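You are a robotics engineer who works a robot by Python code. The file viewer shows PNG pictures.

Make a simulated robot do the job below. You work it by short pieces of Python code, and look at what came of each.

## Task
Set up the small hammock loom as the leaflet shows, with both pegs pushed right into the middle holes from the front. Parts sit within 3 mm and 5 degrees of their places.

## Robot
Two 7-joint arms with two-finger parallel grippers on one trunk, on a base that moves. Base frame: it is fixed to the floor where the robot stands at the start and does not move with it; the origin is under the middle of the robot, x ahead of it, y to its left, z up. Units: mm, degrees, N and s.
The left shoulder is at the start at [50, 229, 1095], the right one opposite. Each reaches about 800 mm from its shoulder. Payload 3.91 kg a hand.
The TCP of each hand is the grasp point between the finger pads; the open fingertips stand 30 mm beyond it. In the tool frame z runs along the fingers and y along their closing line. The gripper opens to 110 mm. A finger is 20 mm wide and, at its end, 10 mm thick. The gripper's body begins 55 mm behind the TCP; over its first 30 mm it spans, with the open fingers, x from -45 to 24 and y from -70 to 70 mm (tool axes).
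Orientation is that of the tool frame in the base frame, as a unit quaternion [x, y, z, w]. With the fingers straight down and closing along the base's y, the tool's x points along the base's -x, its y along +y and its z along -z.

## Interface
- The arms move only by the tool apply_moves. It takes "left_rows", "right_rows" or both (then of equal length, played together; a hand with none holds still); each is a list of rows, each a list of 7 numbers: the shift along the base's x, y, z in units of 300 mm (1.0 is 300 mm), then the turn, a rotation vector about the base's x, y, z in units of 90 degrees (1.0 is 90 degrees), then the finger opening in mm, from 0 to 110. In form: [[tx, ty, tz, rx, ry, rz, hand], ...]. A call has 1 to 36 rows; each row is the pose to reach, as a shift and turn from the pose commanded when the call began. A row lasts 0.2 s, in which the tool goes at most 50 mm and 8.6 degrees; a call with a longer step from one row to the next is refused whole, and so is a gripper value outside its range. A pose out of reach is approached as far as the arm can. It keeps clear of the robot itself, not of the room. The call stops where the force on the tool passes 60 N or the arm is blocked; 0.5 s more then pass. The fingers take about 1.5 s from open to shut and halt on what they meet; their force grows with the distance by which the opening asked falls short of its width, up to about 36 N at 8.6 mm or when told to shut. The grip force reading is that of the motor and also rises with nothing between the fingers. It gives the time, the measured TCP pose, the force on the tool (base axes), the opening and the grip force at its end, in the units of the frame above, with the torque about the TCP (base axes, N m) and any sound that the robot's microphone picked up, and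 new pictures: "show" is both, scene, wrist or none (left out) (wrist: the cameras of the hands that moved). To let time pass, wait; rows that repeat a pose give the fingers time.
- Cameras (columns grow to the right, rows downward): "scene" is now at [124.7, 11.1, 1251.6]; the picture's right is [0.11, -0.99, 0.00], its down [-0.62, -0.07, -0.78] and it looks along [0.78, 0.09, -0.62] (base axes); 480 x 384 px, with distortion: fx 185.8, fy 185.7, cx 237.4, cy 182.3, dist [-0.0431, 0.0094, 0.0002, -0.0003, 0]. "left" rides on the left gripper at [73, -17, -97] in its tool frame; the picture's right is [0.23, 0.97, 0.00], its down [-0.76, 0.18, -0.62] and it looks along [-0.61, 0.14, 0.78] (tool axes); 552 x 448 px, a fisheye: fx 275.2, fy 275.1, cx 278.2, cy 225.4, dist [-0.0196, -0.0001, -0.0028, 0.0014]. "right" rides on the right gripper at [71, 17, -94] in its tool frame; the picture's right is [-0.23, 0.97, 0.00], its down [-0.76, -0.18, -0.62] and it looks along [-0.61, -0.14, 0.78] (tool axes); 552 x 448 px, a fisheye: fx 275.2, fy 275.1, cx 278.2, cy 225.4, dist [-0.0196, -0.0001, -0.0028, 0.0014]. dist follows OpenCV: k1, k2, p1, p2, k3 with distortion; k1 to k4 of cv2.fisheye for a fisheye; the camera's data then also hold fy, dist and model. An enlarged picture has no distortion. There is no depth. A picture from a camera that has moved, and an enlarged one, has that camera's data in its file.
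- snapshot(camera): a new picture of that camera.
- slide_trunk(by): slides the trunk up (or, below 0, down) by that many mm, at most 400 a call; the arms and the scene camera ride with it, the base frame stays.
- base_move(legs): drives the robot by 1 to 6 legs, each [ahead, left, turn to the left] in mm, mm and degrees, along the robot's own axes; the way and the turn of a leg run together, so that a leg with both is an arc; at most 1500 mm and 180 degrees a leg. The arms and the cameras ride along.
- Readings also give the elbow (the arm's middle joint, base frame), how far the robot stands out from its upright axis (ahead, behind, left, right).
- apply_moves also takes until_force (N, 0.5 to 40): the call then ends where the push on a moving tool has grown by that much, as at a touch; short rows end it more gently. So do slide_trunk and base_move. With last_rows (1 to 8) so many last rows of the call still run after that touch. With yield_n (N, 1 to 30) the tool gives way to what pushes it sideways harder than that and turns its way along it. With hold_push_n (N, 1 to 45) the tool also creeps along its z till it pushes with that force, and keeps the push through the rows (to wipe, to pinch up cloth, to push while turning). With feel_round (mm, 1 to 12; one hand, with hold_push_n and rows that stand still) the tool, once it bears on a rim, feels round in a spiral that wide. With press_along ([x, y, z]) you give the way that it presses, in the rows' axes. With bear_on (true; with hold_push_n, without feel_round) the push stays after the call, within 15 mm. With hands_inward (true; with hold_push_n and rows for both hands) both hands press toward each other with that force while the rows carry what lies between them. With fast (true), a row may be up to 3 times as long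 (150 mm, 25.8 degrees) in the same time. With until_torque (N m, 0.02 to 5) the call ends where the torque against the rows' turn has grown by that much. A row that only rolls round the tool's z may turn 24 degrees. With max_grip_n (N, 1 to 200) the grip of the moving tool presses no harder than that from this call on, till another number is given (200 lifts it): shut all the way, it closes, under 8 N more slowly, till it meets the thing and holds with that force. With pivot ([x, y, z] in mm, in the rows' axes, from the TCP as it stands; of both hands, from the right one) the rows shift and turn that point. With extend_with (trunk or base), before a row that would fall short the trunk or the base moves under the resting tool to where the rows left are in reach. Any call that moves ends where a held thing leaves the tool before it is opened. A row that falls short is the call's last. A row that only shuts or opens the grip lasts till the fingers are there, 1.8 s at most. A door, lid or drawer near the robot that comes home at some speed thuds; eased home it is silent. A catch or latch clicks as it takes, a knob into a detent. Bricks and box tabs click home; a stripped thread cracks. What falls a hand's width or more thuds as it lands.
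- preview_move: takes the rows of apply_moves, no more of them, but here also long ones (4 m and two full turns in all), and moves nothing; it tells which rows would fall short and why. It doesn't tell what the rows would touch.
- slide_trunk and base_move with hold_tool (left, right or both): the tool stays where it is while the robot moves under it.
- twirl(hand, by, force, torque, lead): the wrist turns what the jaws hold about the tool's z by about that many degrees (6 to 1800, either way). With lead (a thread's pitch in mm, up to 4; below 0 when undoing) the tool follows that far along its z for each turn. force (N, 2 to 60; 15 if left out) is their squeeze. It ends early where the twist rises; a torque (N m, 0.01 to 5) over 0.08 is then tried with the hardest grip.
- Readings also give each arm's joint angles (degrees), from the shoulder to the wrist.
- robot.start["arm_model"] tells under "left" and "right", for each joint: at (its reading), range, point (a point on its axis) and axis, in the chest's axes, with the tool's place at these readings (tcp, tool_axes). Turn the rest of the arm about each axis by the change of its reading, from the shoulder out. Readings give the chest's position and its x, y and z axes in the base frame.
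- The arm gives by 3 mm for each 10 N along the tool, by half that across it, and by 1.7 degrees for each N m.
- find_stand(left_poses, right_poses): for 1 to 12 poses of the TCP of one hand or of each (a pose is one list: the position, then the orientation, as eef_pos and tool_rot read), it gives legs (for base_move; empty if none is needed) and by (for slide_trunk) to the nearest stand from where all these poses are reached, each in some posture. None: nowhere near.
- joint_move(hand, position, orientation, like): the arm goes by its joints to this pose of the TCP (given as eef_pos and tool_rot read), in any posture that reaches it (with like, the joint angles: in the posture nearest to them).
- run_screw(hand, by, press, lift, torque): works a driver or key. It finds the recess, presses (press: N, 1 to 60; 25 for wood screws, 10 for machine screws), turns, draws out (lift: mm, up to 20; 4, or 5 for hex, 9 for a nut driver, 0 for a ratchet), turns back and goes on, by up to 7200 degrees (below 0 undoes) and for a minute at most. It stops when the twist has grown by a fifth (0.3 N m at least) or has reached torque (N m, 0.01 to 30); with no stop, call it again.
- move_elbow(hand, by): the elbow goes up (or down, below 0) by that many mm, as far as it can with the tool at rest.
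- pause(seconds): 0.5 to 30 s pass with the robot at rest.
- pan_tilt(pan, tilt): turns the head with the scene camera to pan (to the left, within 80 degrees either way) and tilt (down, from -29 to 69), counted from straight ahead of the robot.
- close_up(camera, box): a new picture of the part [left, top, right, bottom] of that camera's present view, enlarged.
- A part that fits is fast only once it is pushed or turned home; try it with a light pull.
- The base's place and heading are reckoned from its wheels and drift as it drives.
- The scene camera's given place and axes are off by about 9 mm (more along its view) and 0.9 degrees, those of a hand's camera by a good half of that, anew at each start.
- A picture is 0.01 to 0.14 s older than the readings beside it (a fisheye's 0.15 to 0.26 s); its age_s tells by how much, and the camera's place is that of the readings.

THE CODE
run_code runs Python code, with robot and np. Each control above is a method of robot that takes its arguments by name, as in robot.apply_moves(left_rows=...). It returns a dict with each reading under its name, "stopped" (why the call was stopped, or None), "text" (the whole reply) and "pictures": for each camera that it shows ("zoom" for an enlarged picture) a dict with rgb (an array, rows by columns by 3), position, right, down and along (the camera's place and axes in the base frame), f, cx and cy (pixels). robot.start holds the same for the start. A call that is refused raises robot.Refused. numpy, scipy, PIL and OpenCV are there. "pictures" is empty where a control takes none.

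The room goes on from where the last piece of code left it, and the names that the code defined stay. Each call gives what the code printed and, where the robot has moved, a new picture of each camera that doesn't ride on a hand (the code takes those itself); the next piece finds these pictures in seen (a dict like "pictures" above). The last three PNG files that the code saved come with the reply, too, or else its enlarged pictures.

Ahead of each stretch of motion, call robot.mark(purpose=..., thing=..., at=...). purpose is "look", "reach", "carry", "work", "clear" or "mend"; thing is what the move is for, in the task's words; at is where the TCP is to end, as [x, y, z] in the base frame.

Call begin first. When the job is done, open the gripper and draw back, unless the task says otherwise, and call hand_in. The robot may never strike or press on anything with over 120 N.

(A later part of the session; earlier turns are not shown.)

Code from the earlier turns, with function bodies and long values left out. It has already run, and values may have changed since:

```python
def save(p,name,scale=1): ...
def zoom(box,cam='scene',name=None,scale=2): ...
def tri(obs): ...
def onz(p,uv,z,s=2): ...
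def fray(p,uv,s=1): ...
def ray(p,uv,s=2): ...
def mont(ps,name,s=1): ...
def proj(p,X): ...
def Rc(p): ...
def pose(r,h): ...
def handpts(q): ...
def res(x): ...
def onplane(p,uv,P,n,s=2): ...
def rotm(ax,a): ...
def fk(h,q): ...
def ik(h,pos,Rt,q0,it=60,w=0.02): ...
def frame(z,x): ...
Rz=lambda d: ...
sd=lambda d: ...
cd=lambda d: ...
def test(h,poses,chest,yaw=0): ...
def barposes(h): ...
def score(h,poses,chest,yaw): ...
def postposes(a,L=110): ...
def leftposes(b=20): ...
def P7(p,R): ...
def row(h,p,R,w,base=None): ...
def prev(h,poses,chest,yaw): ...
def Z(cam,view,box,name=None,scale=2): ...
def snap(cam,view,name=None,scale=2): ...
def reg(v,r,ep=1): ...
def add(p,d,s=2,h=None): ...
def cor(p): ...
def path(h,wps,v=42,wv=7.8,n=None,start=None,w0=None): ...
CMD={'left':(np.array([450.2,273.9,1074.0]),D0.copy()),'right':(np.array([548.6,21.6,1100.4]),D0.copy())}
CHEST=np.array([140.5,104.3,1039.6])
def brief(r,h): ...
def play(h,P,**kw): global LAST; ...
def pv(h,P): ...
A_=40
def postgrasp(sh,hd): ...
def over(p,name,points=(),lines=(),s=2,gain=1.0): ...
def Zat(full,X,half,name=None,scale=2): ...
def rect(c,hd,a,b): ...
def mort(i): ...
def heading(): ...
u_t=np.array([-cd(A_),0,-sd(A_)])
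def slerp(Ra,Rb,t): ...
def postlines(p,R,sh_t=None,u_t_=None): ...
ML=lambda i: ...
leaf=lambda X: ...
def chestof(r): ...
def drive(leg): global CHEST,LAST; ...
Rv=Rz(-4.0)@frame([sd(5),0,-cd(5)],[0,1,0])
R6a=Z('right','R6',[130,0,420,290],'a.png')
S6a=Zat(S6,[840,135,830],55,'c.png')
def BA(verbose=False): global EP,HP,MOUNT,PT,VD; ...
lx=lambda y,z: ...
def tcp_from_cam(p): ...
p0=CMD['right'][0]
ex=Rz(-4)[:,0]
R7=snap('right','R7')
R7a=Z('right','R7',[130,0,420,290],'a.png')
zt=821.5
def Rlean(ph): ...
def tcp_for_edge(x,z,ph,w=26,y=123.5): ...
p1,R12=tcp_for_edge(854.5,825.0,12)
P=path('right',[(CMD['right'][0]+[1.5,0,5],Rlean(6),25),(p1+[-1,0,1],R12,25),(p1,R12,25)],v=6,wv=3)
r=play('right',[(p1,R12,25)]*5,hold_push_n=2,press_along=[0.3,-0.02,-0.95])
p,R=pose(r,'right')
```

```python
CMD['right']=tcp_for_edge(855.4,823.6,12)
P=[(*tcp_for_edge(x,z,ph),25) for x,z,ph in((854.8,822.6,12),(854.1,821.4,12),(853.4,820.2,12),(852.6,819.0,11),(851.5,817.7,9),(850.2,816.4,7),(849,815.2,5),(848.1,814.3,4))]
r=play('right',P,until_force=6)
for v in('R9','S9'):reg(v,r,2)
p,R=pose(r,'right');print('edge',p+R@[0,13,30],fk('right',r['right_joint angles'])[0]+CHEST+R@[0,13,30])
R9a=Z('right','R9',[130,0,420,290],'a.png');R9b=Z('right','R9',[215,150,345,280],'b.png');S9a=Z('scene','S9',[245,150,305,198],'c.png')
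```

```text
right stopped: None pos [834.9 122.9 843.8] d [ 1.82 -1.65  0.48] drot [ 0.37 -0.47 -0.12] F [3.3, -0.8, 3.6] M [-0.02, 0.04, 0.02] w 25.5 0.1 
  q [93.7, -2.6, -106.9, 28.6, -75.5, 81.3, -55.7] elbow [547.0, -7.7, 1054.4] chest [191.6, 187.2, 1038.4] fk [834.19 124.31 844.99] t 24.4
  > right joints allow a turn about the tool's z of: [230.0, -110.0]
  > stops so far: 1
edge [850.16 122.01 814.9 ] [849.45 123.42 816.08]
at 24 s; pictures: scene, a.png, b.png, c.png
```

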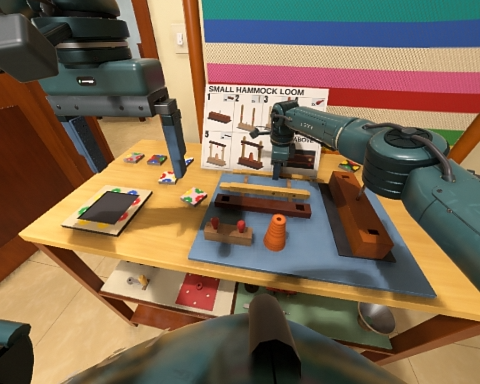

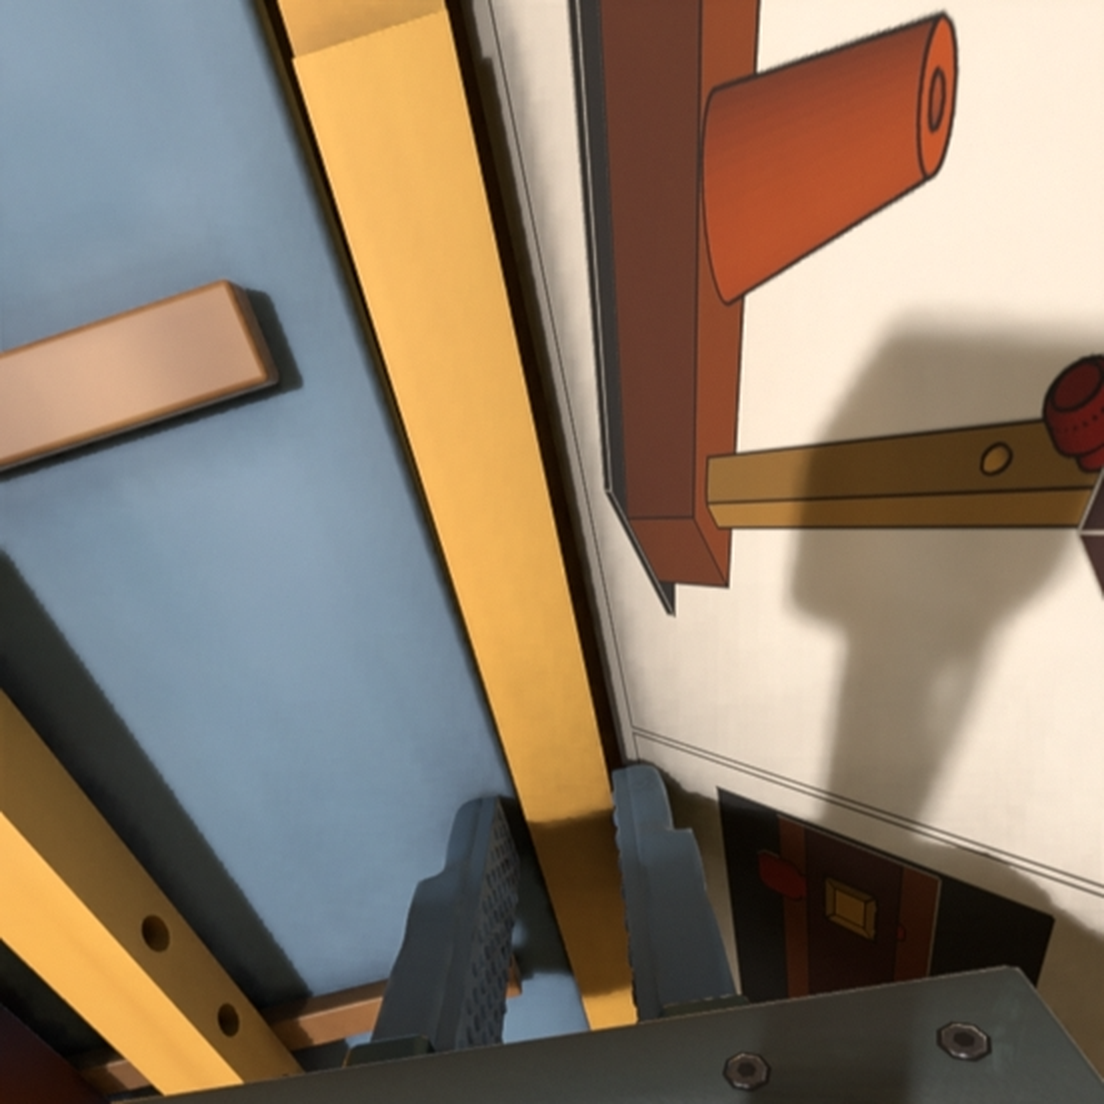

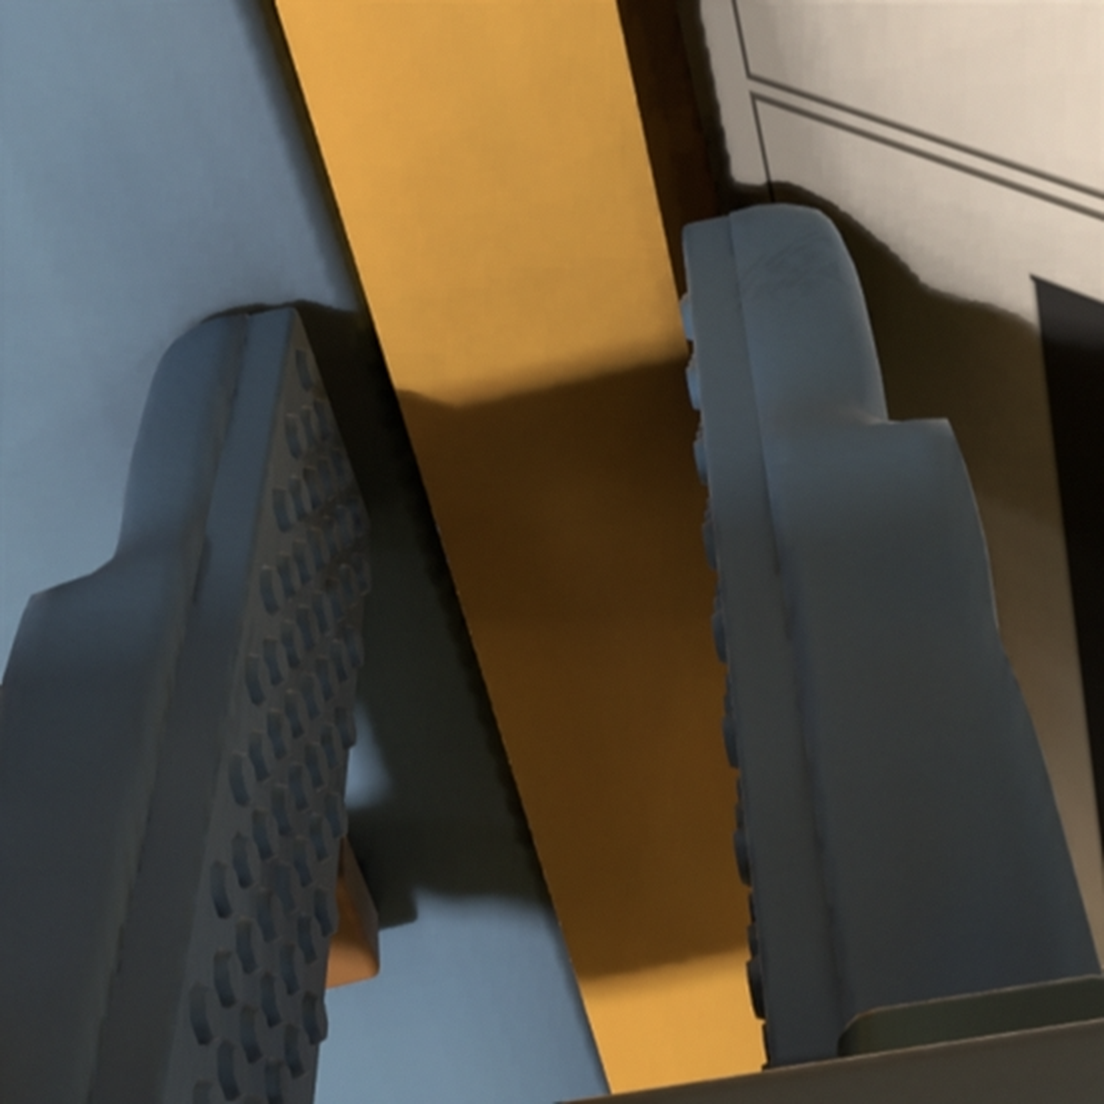

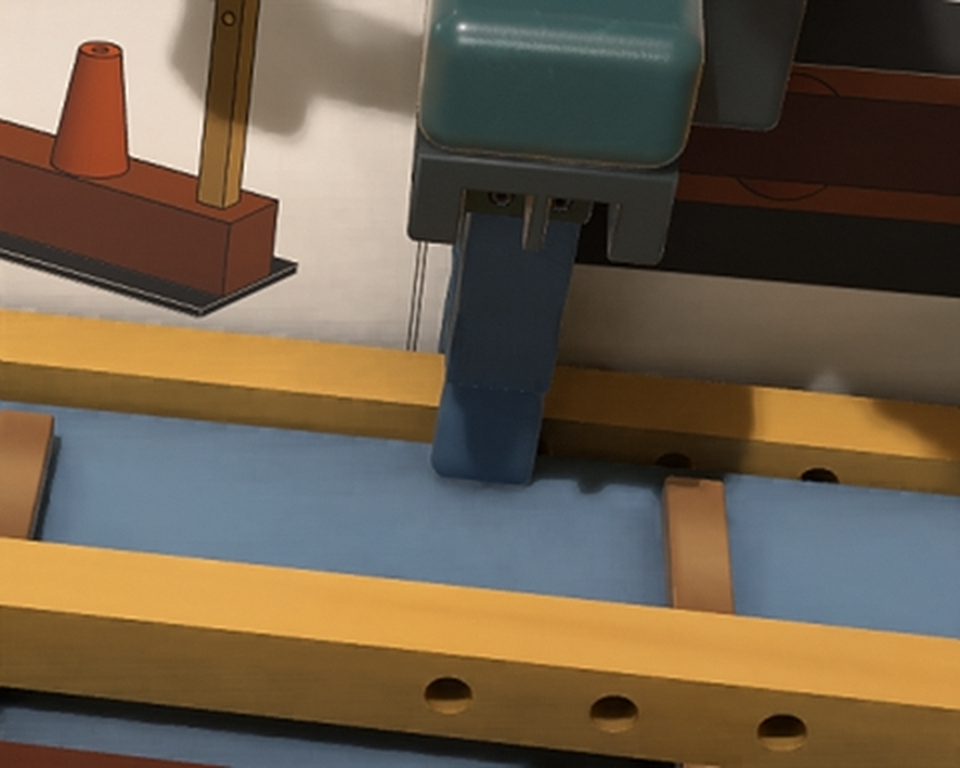

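```python
p0=CMD['right'][0].copy();R2_=Rlean(2)
r=play('right',[(p0+[2.6,-.2,0.8],Rlean(3),25),(p0+[4.8,-.3,1.0],R2_,25),(p0+[4.8,-.3,1.0],R2_,0)],max_grip_n=20)
reg('R10',r,2);R10a=Z('right','R10',[130,0,420,290],'a.png')
p1=CMD['right'][0].copy()
if 16<r['right_width']<22:
    r=play('right',path('right',[(p1+[0.5,0,10],R2_,0),(p1+[-3,0,24],Rlean(0),0)],v=6))
reg('R11',r,2);reg('S11',r,2);R11a=Z('right','R11',[130,0,420,290],'b.png');S11a=Z('scene','S11',[215,140,335,236],'c.png')
```

```text
right stopped: None pos [837.3 123.3 843.6] d [-0.58 -0.95 -0.72] drot [-0.18 -0.18 -0.14] F [-0.3, 1.6, -0.1] M [-0.02, -0.01, -0.02] w 19.9 17.0 
  q [90.3, -12.8, -106.4, 6.3, -74.5, 86.6, -67.0] elbow [538.3, 47.1, 1034.2] chest [191.7, 187.2, 1038.3] fk [836.83 123.69 843.46] t 26.0
  > right joints allow a turn about the tool's z of: [0.0, 0.0]
  > stops so far: 1
right stopped: None pos [835.8 122.6 859.3] d [ 0.92 -1.65 -9.02] drot [ 0.12 -1.3  -0.13] F [-0.4, -1.0, -0.7] M [0.0, 0.03, -0.04] w 19.9 17.2 
  q [92.1, -12.3, -105.9, 7.0, -73.9, 88.8, -66.9] elbow [541.4, 43.4, 1045.3] chest [191.7, 187.1, 1038.0] fk [834.68 123.03 861.15] t 27.2
  > right hand out of reach, approached as far as the arm can: row 5 (row 5: the arm is stretched; short by 5.0 mm and 1.0 degrees)
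  > right joints allow a turn about the tool's z of: [240.0, -110.0]
  > stops so far: 1
at 27 s; pictures: scene, a.png, b.png, c.png
```

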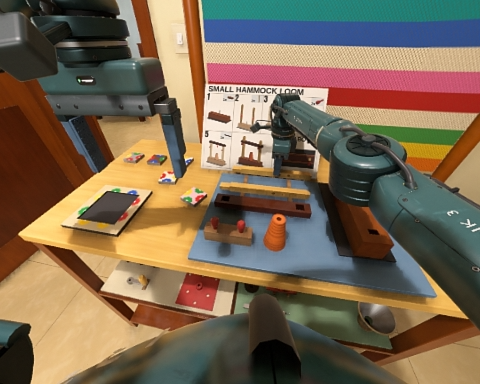

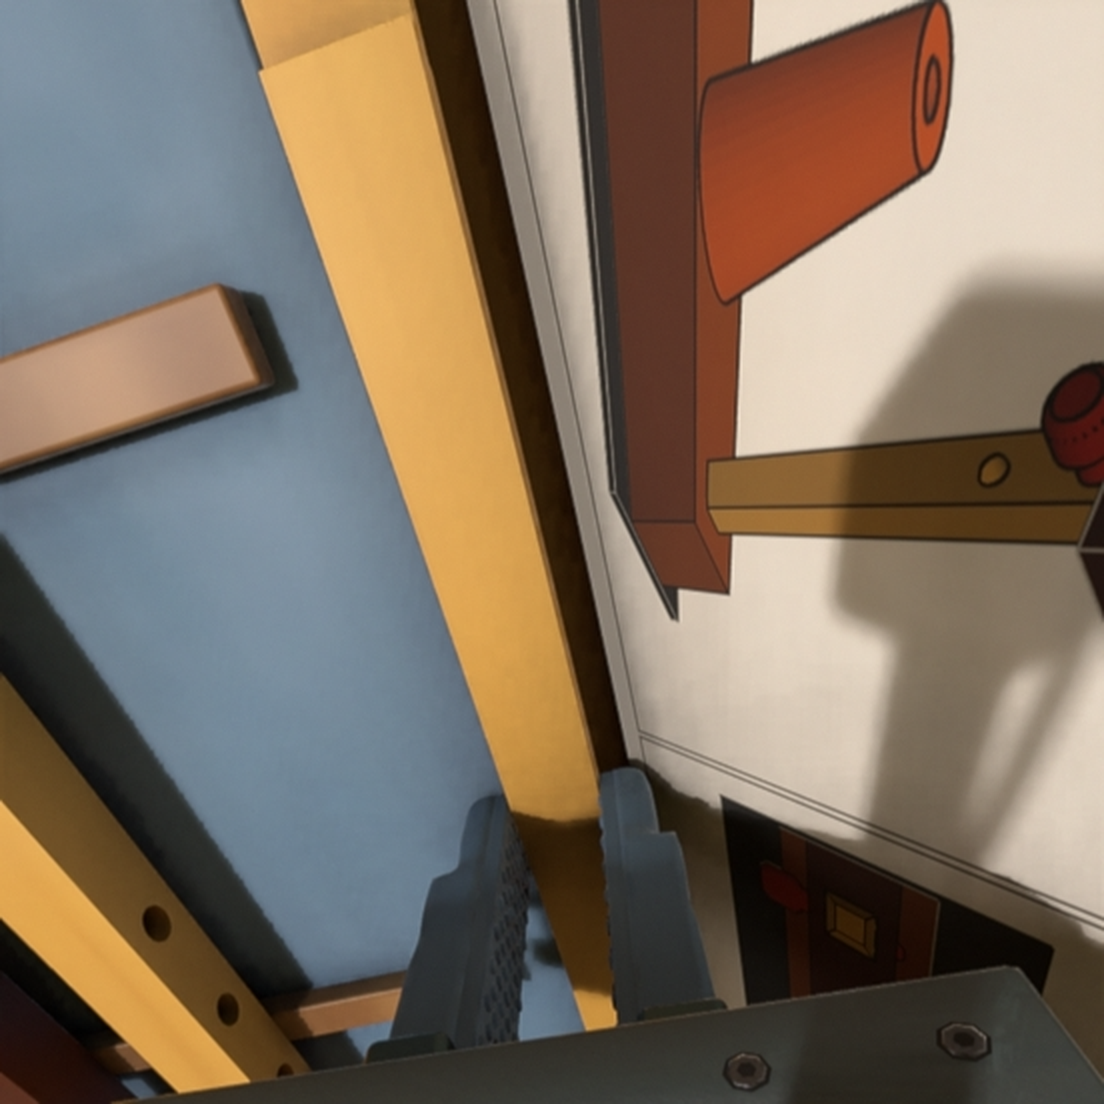

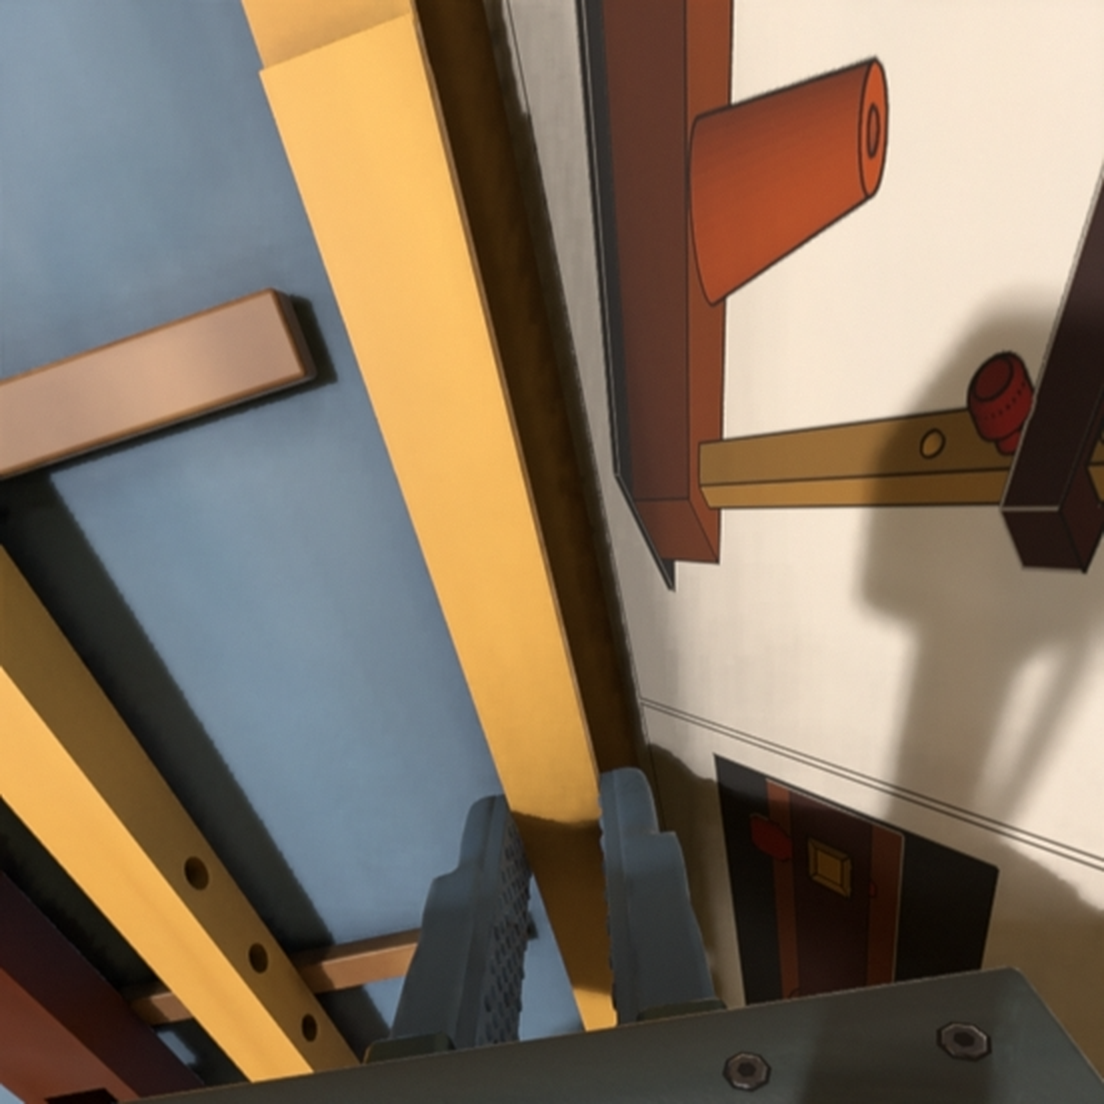

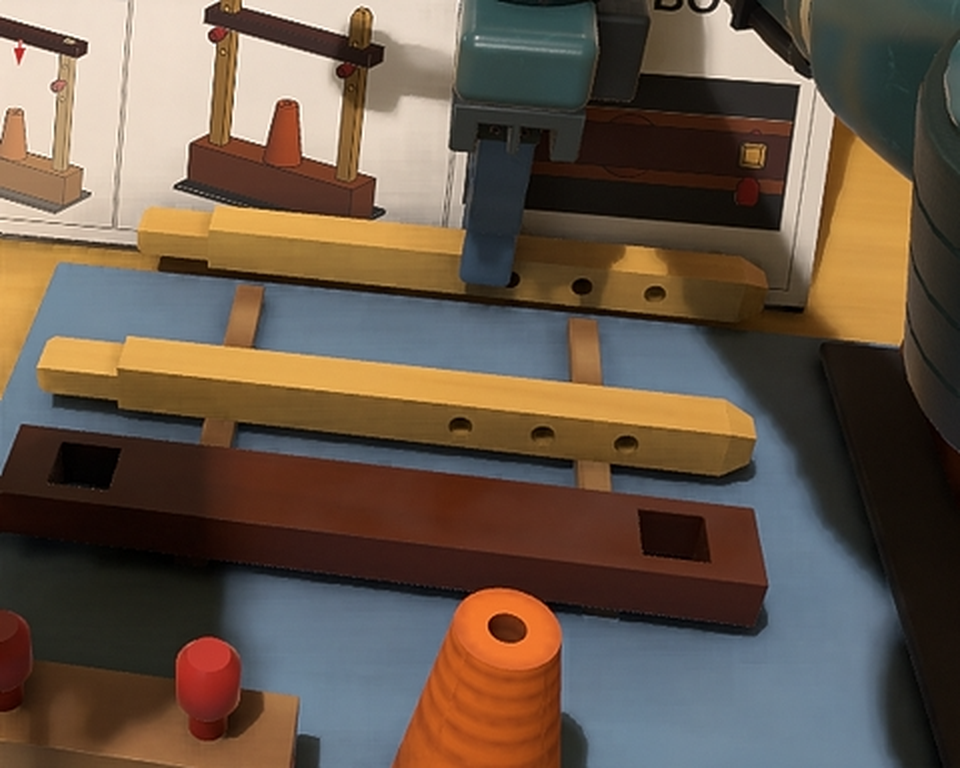

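```python
def est(h,r):
    t,R,_,_=fk(h,r[h+'_joint angles']);return (t+CHEST)*.6+.4*pose(r,h)[0],pose(r,h)[1]
CMD['right']=est('right',r)
robot.mark(purpose='mend',thing='fallen post',at=[787,143,862])
pc=CMD['right'][0]
r=play('right',path('right',[(pc+[-9,2,9],Rlean(1),0),(np.array([795,140,870.]),Rlean(0),0),(np.array([787,143,866.]),Rlean(0),0)],v=14))
reg('R12',r,2);reg('S12',r,2);R12a=Z('right','R12',[130,0,420,290],'b.png');S12a=Z('scene','S12',[215,140,335,236],'c.png')
```

```text
right stopped: None pos [787.4 145.1 863.9] d [ 0.4  2.1 -2.1] drot [-0.16  0.01  0.03] F [-0.4, 0.1, -0.6] M [-0.01, 0.01, 0.0] w 19.9 17.2 
  q [97.9, 2.9, -105.5, 45.9, -73.8, 85.0, -44.7] elbow [548.4, -36.0, 1077.7] chest [191.7, 187.2, 1037.9] fk [787.52 144.18 865.63] t 28.9
  > right joints allow a turn about the tool's z of: [220.0, -120.0]
  > stops so far: 1
at 29 s; pictures: scene, b.png, c.png
```

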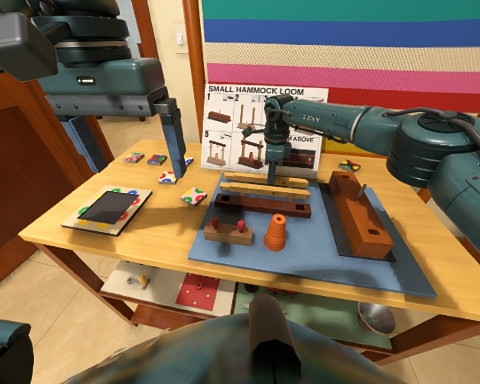

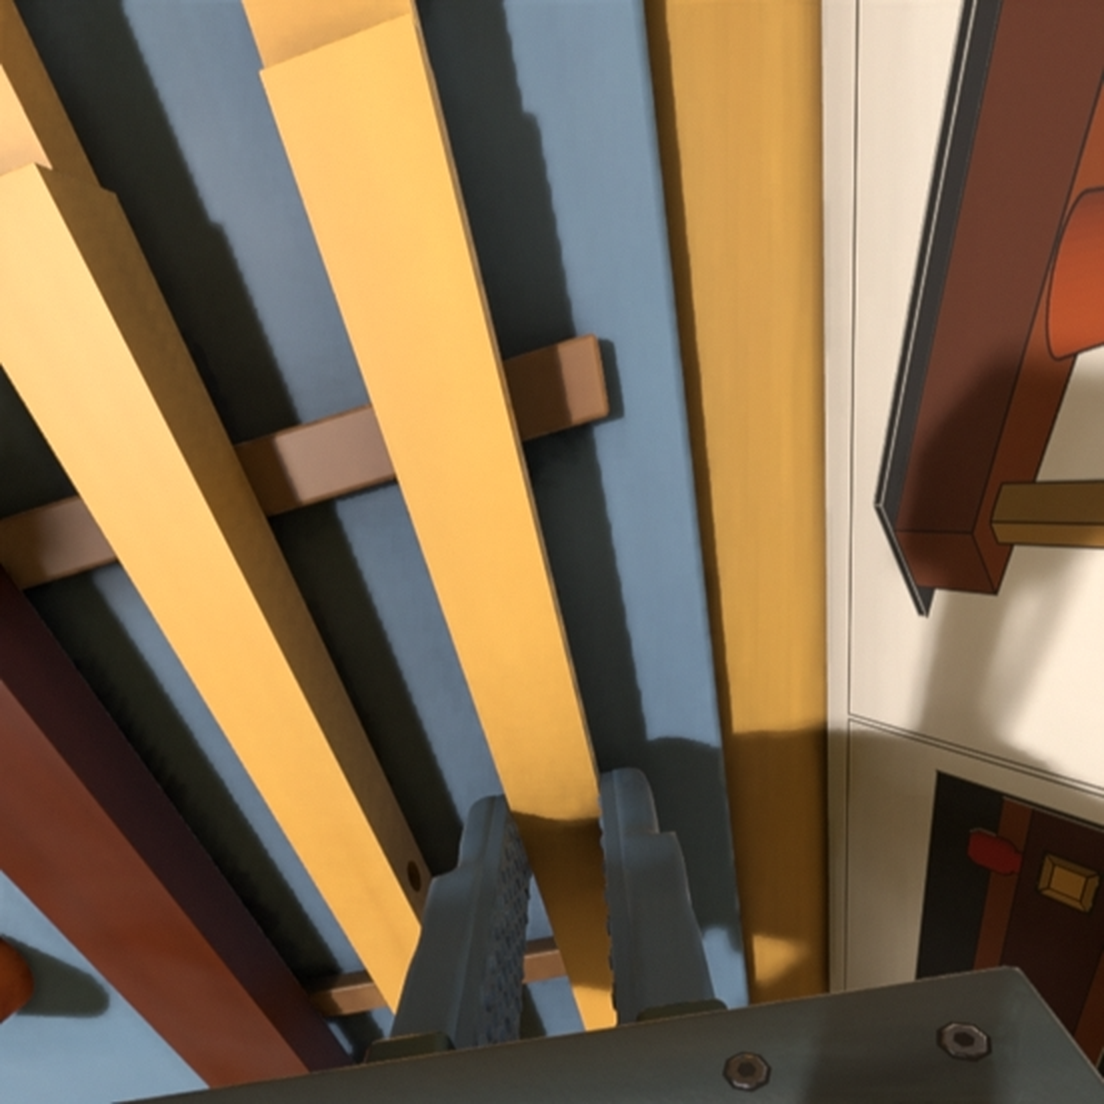

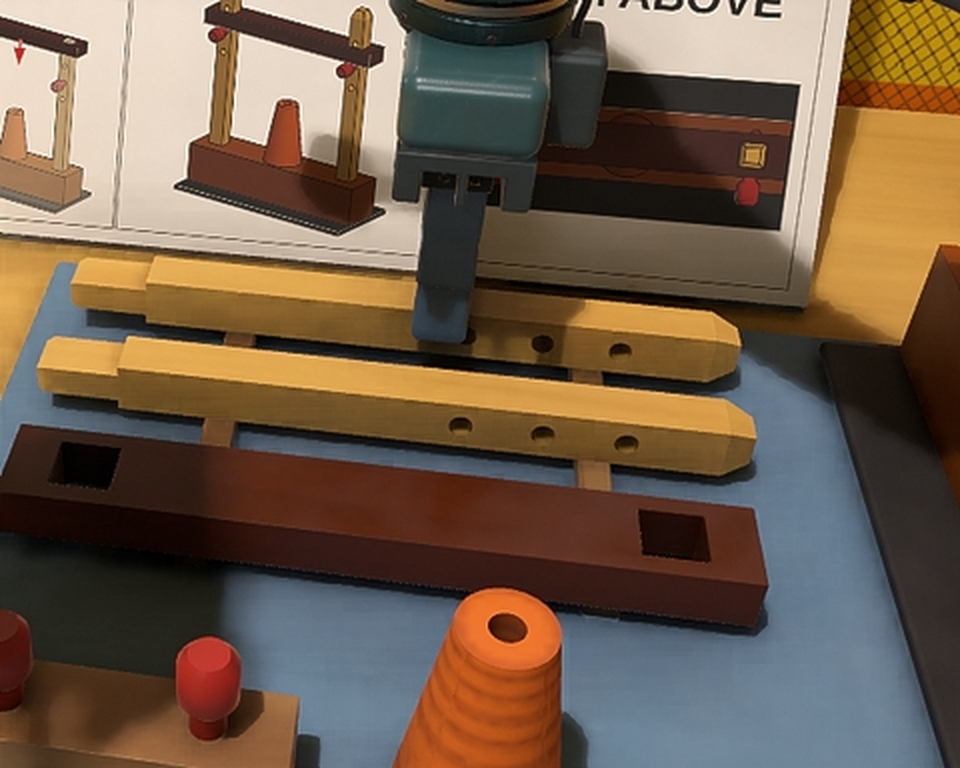

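```python
pc=CMD['right'][0].copy();Rq=Rlean(0)
r=play('right',[(pc-[0,0,2],Rq,0),(pc-[0,0,3.6],Rq,0),(pc-[0,0,3.6],Rq,36)])
LG=98;ZC=17.5
def postgrasp(sh,hd):
    Y=Rz(hd);Pc=np.array(sh)-LG*Y[:,1];R=Y@frame([0,sd(A_),-cd(A_)],[0,1,0]);return Pc-ZC*R[:,2],R
sh_t=np.array([0,0,ZC])-LG*u_t
CMD['right']=(CMD['right'][0]+[0.4,1.4,-0.9],Rq)
gB,RgB=postgrasp([795.6,262.3,830.2],-4.0);print(gB)
r=play('right',path('right',[((CMD['right'][0]+gB)/2+[0,0,1],slerp(Rq,RgB,.5),36),(gB,RgB,36)],v=12))
reg('R13',r,2);R13a=Z('right','R13',[130,0,420,290],'a.png')
if np.linalg.norm(r['right_wrist_force'])<3:
    r=play('right',[(gB,RgB,0)],max_grip_n=25)
    reg('R14',r,2);R14a=Z('right','R14',[130,0,420,290])
    robot.mark(purpose='carry',thing='first post',at=[759,-72,980])
    r=play('right',path('right',[(gB+[-1,-1,14],RgB,0)],v=8))
    reg('R15',r,2);reg('S15',r,2);R15a=Z('right','R15',[130,0,420,290]);mont([R14a,R15a],'b.png');S15a=Z('scene','S15',[215,140,335,236],'c.png')
```

```text
right stopped: None pos [788.8 143.9 861.3] d [ 1.8  0.9 -1.1] drot [-0.16  0.01  0.03] F [0.9, 0.6, 0.0] M [0.03, 0.03, -0.03] w 35.2 0.1 
  q [97.7, 2.9, -105.6, 46.0, -73.9, 84.7, -44.6] elbow [550.7, -37.8, 1072.9] chest [191.6, 187.2, 1037.9] fk [787.5  144.51 863.2 ] t 29.8
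  > right joints allow a turn about the tool's z of: [220.0, -120.0]
  > stops so far: 1
[787.98 153.32 843.61]
right stopped: None pos [788.7 153.5 844.1] d [0.72 0.18 0.49] drot [-0.21 -0.14 -0.11] F [-0.2, -0.5, 0.0] M [-0.02, -0.01, 0.02] w 35.2 0.0 
  q [84.1, 22.6, -88.5, 61.8, -62.4, 61.0, -56.1] elbow [533.4, -139.6, 1009.7] chest [191.6, 187.2, 1037.9] fk [787.74 153.04 845.55] t 31.6
  > right joints allow a turn about the tool's z of: [260.0, -120.0]
  > stops so far: 1
right stopped: None pos [788.7 153.5 844.1] d [0.72 0.18 0.49] drot [-0.04 -0.27 -0.24] F [0.0, -0.2, -0.2] M [-0.05, 0.01, 0.01] w 19.6 22.2 
  q [84.1, 22.6, -88.4, 61.8, -62.4, 61.0, -56.1] elbow [533.4, -139.6, 1009.7] chest [191.7, 187.2, 1037.9] fk [787.9  153.26 846.23] t 32.9
  > right joints allow a turn about the tool's z of: [260.0, -120.0]
  > stops so far: 1
right stopped: None pos [785.6 152.7 858.4] d [-1.38  0.38  0.79] drot [-0.04 -0.27 -0.24] F [0.9, -0.2, -0.8] M [-0.01, 0.01, 0.01] w 19.6 21.3 
  q [85.4, 23.2, -88.2, 63.1, -62.4, 61.8, -54.8] elbow [534.6, -145.7, 1014.7] chest [191.7, 187.2, 1037.9] fk [785.61 152.84 859.5 ] t 34.0
  > right joints allow a turn about the tool's z of: [260.0, -120.0]
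  > stops so far: 1
at 34 s; pictures: scene, a.png, b.png, c.png
```

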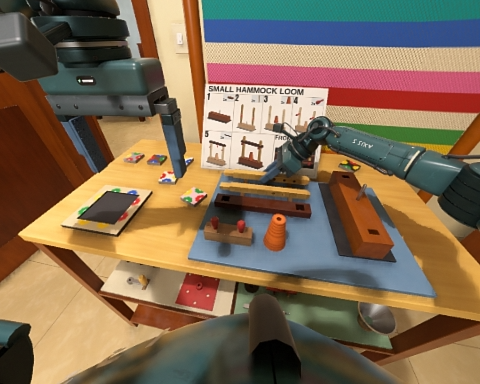

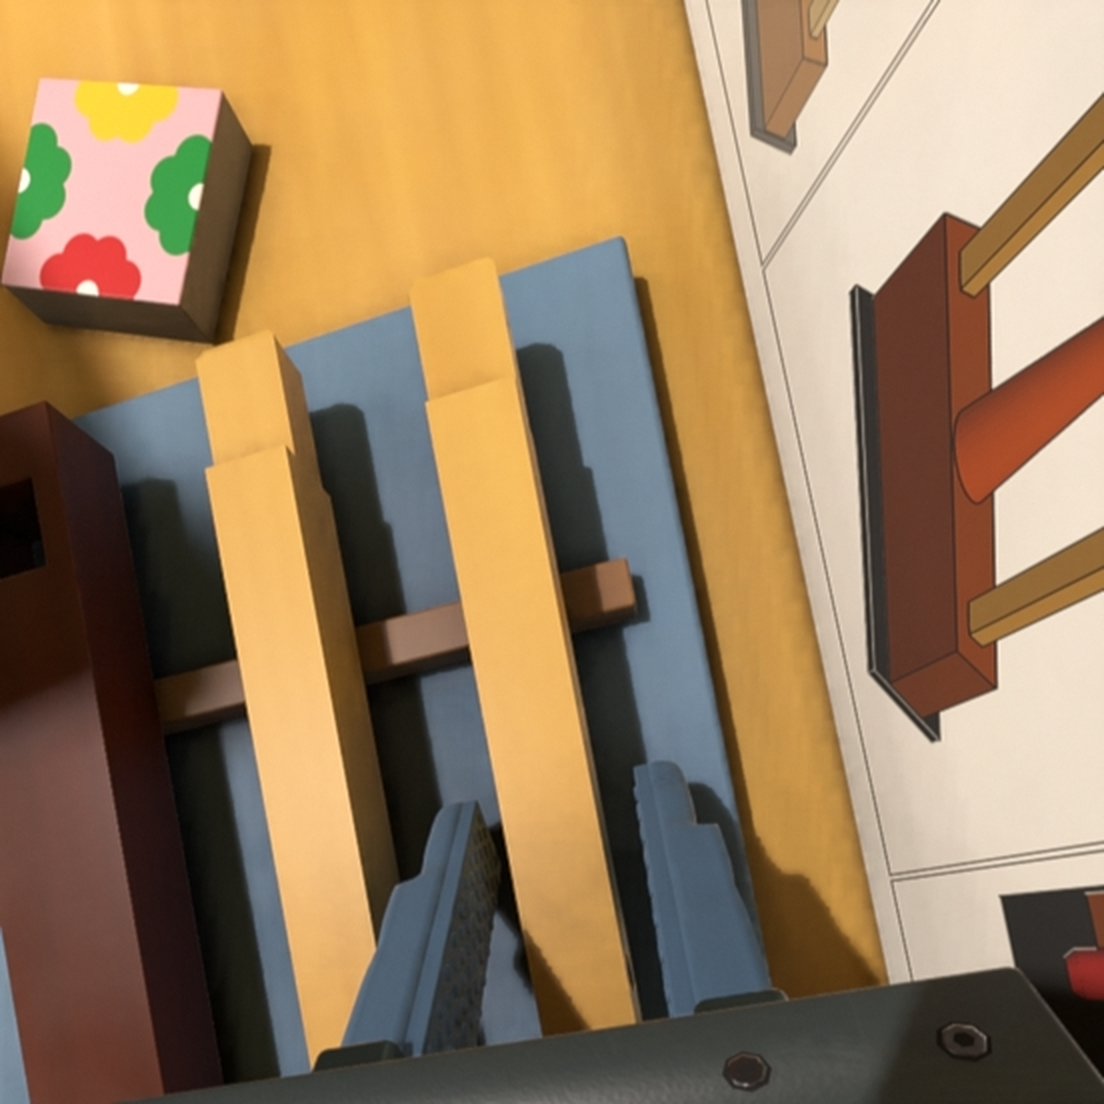

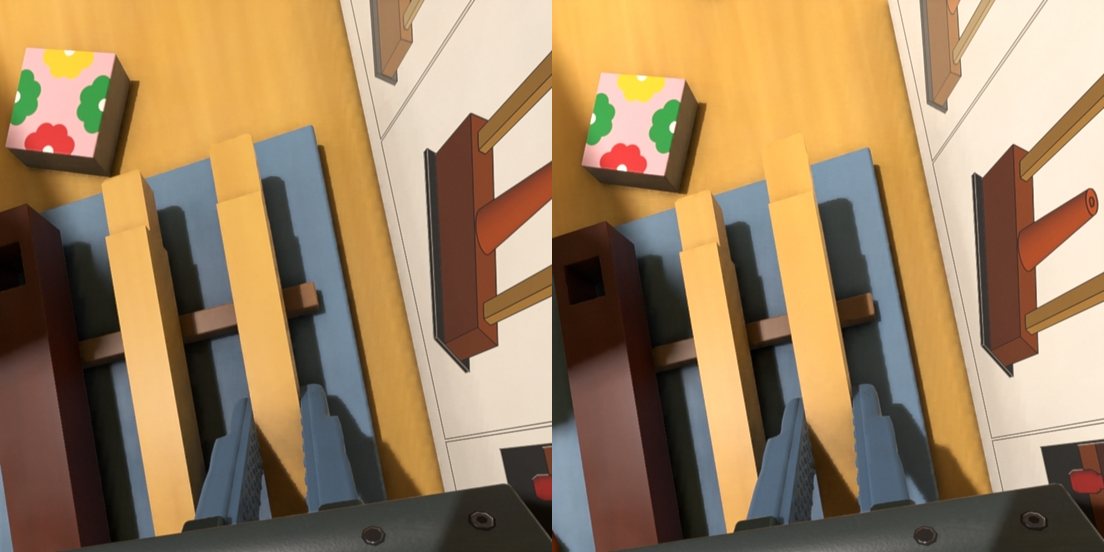

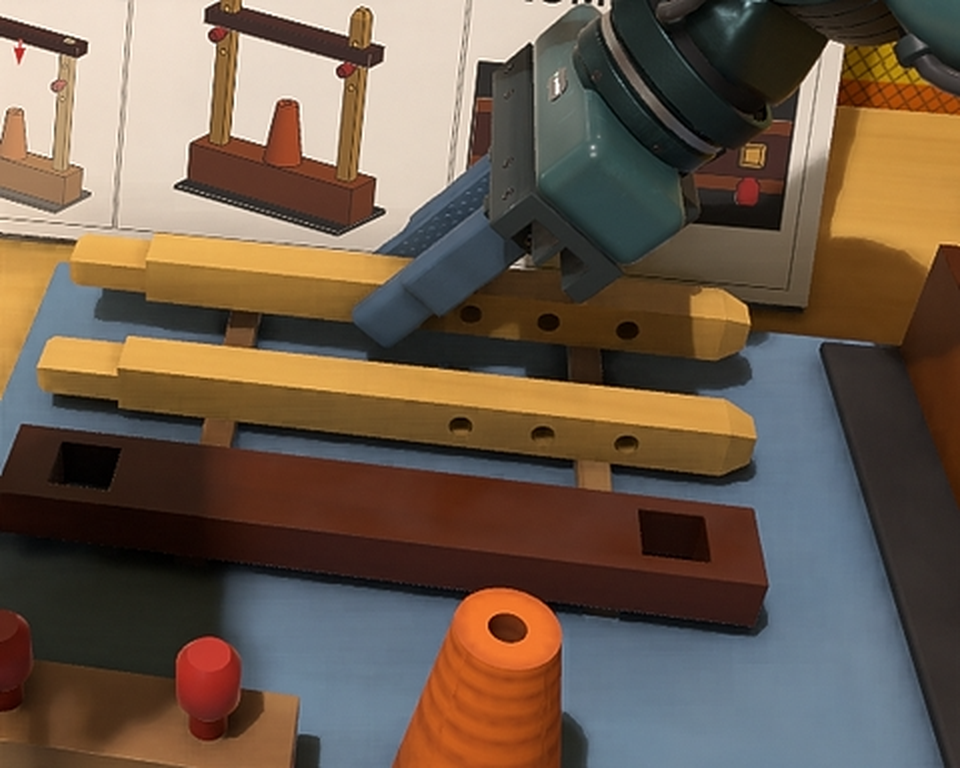

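```python
CMD['right']=(CMD['right'][0]+[-0.3,0.1,1.0],CMD['right'][1]);ZC=18.8;sh_t=np.array([0,0,ZC])-(LG-.8)*u_t
HD=heading();YB=Rz(HD);Rf=YB@frame([cd(A_),0,-sd(A_)],[0,0,-1]);print(mort(1),mort(2),HD)
hov2=mort(2)+[0,0,40]-Rf@sh_t
P=path('right',[(np.array([772,125,915]),slerp(RgB,Rf,.14),0),(np.array([757,50,1008]),slerp(RgB,Rf,.6),0),(hov2+[0,12,12],slerp(RgB,Rf,.98),0),(hov2,Rf,0)],v=22,wv=6)
for p,R,w in P[::2]:
    tip=p+R@(sh_t-30*u_t);top=p+R@(sh_t+240*u_t);print(np.round(p),np.round(tip),np.round(top))
if pv('right',P):
    r=play('right',P)
for v in('R16','S16','L16'):reg(v,r,2)
R16=snap('right','R16','c.png');S16=snap('scene','S16')
R16a=Zat(R16,mort(2)+[-10,0,20],50);over(R16a,'a.png',[],postlines(*CMD['right'])+[ML(2)])
S16a=Zat(S16,mort(2)+[0,0,20],26);over(S16a,'b.png',[],postlines(*CMD['right'])+[ML(2)])
```

```text
[572.6  -61.99 871.4 ] [772.18 -72.   872.45] -2.872744655682732
[784. 148. 868.] [791. 287. 850.] [779.  17. 857.]
[774. 130. 906.] [768. 266. 872.] [784.  -1. 911.]
[768. 113. 935.] [751. 242. 882.] [792. -14. 958.]
[764.  98. 959.] [738. 216. 889.] [ 799.  -22. 1001.]
[760.  83. 980.] [730. 189. 892.] [ 803.  -25. 1041.]
[758.  68. 996.] [727. 157. 893.] [ 805.  -26. 1075.]
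[ 757.   49. 1009.] [729. 120. 892.] [ 805.  -28. 1103.]
[ 757.   26. 1018.] [735.  80. 890.] [ 802.  -32. 1126.]
[ 757.    1. 1025.] [745.  35. 890.] [ 795.  -38. 1145.]
[ 758.  -29. 1031.] [757. -13. 892.] [ 785.  -48. 1158.]
[ 758.  -66. 1029.] [771. -65. 889.] [ 773.  -68. 1159.]
22 rows: every row is in reach
right stopped: None pos [ 756.4  -72.2 1021.8] d [-1.4  -0.92  0.06] drot [-0.13 -0.05 -0.1 ] F [-0.5, -0.6, -0.8] M [-0.02, 0.0, -0.02] w 19.6 22.0 
  q [116.2, 56.2, -102.7, 109.4, -116.5, 66.8, -117.3] elbow [413.2, -286.8, 1116.0] chest [192.0, 188.2, 1037.5] fk [ 756.79  -71.38 1023.67] t 38.7
  > right joints allow a turn about the tool's z of: [300.0, -60.0]
  > stops so far: 1
at 39 s; pictures: scene, c.png, a.png, b.png
```

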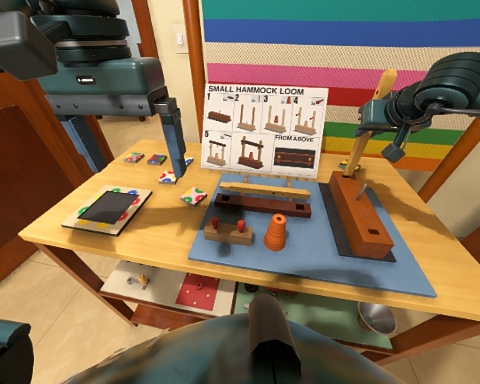

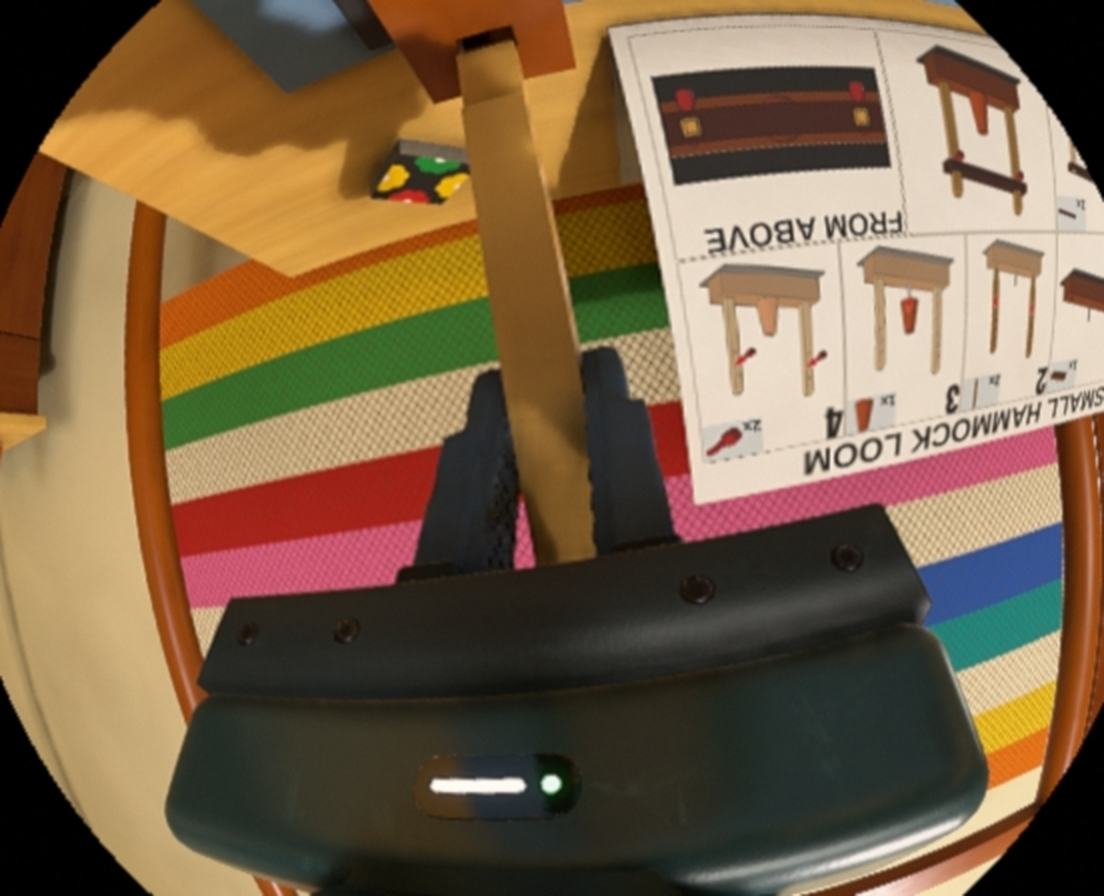

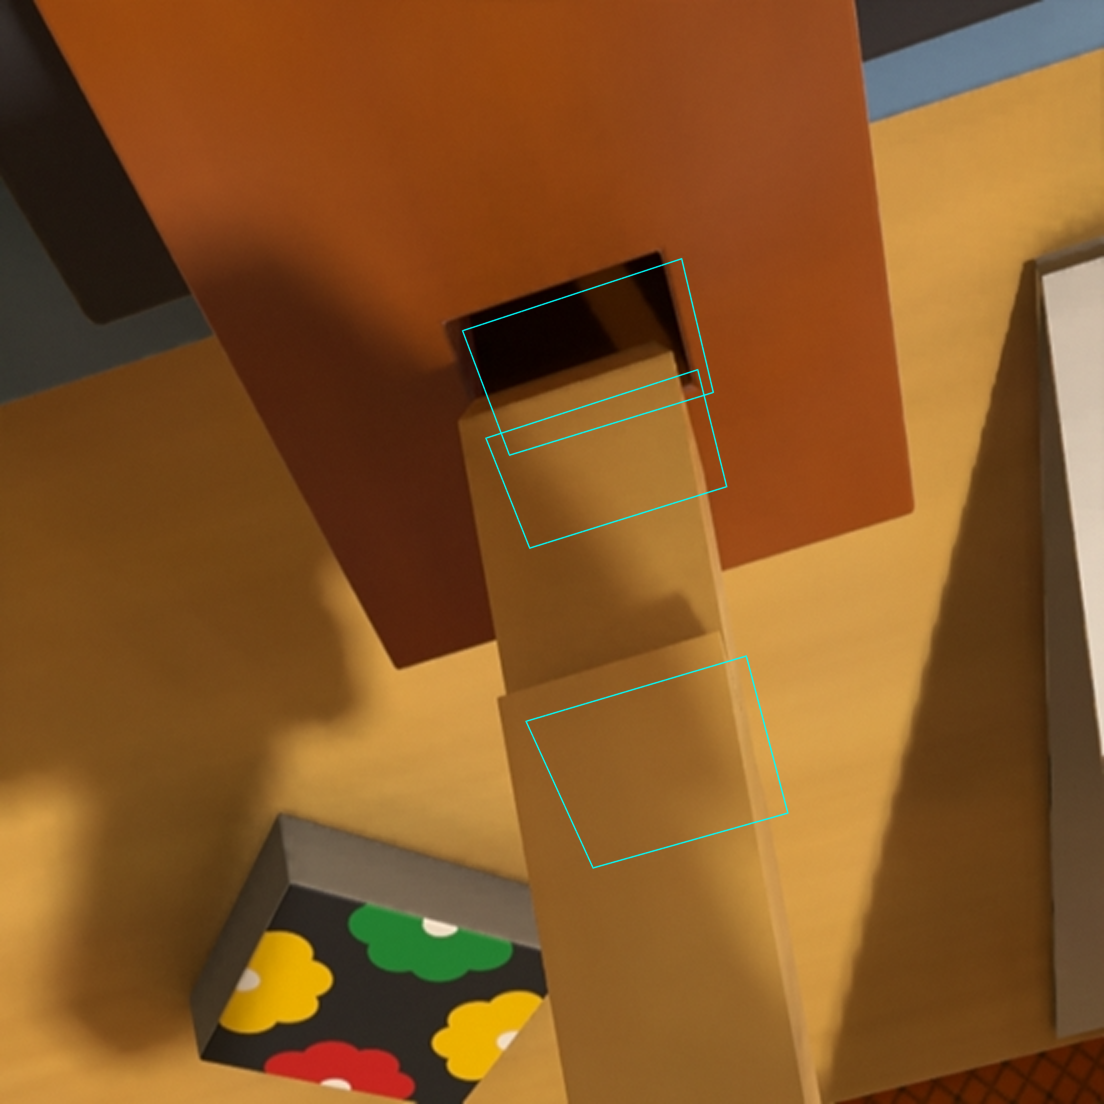

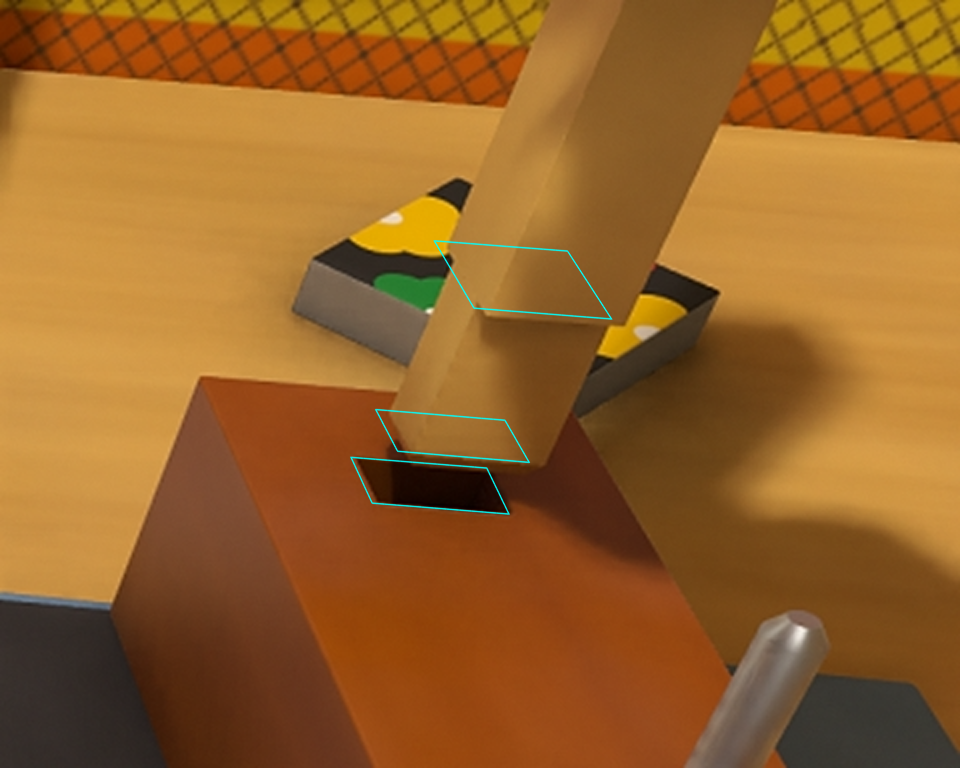

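```python
add(R16a,{'m2_nl':(662,249),'m2_nr':(443,323),'b_fl':(913,512),'b_fr':(397,669),'p16_l':(720,631),'p16_r':(497,697)})
add(S16a,{'m2_nl':(372,503),'m2_nr':(510,514),'m2_fl':(351,457),'b_fl':(199,376),'p16_l':(486,315),'p16_r':(624,325)})
R16b=Z('right','R16',[295,5,455,165],'a.png');S16b=Zat(S16,[772,-72,1060],55);
def postbox(sh,F,z0=0,z1=226):
    return [[sh+F@[sx*10,sy*10,z] for z in(z0,z1)] for sx,sy in((1,1),(1,-1),(-1,-1),(-1,1))]
over(S16b,'b.png',[],postbox(mort(2)+[0,0,40],YB))
BA();print(PT['p16_l'],PT['p16_r'],mort(2),VD['R16'])
print(YB.T@((PT['p16_l']+PT['p16_r'])/2+YB@[10,0,0]-mort(2)))
```

```text
cost 94.3 348 epoch [-0.73 -1.47 -0.01  0.24 -0.13 -0.06]
{'scene': array([-1.55, 12.1 , -6.18,  0.58,  0.41,  0.34]), 'left': array([-2.55,  1.39,  2.12, -0.83,  0.27, -0.44]), 'right': array([  1.25,  -1.71, -16.02,   0.21,  -0.06,   0.08])}
[]
[759.08 -62.04 913.16] [757.56 -81.62 913.54] [772.   -72.58 872.02] [ 0.68 -0.04  0.06 -0.01  0.02  0.03]
[-3.7   0.06 41.33]
at 39 s; pictures: a.png, b.png
```

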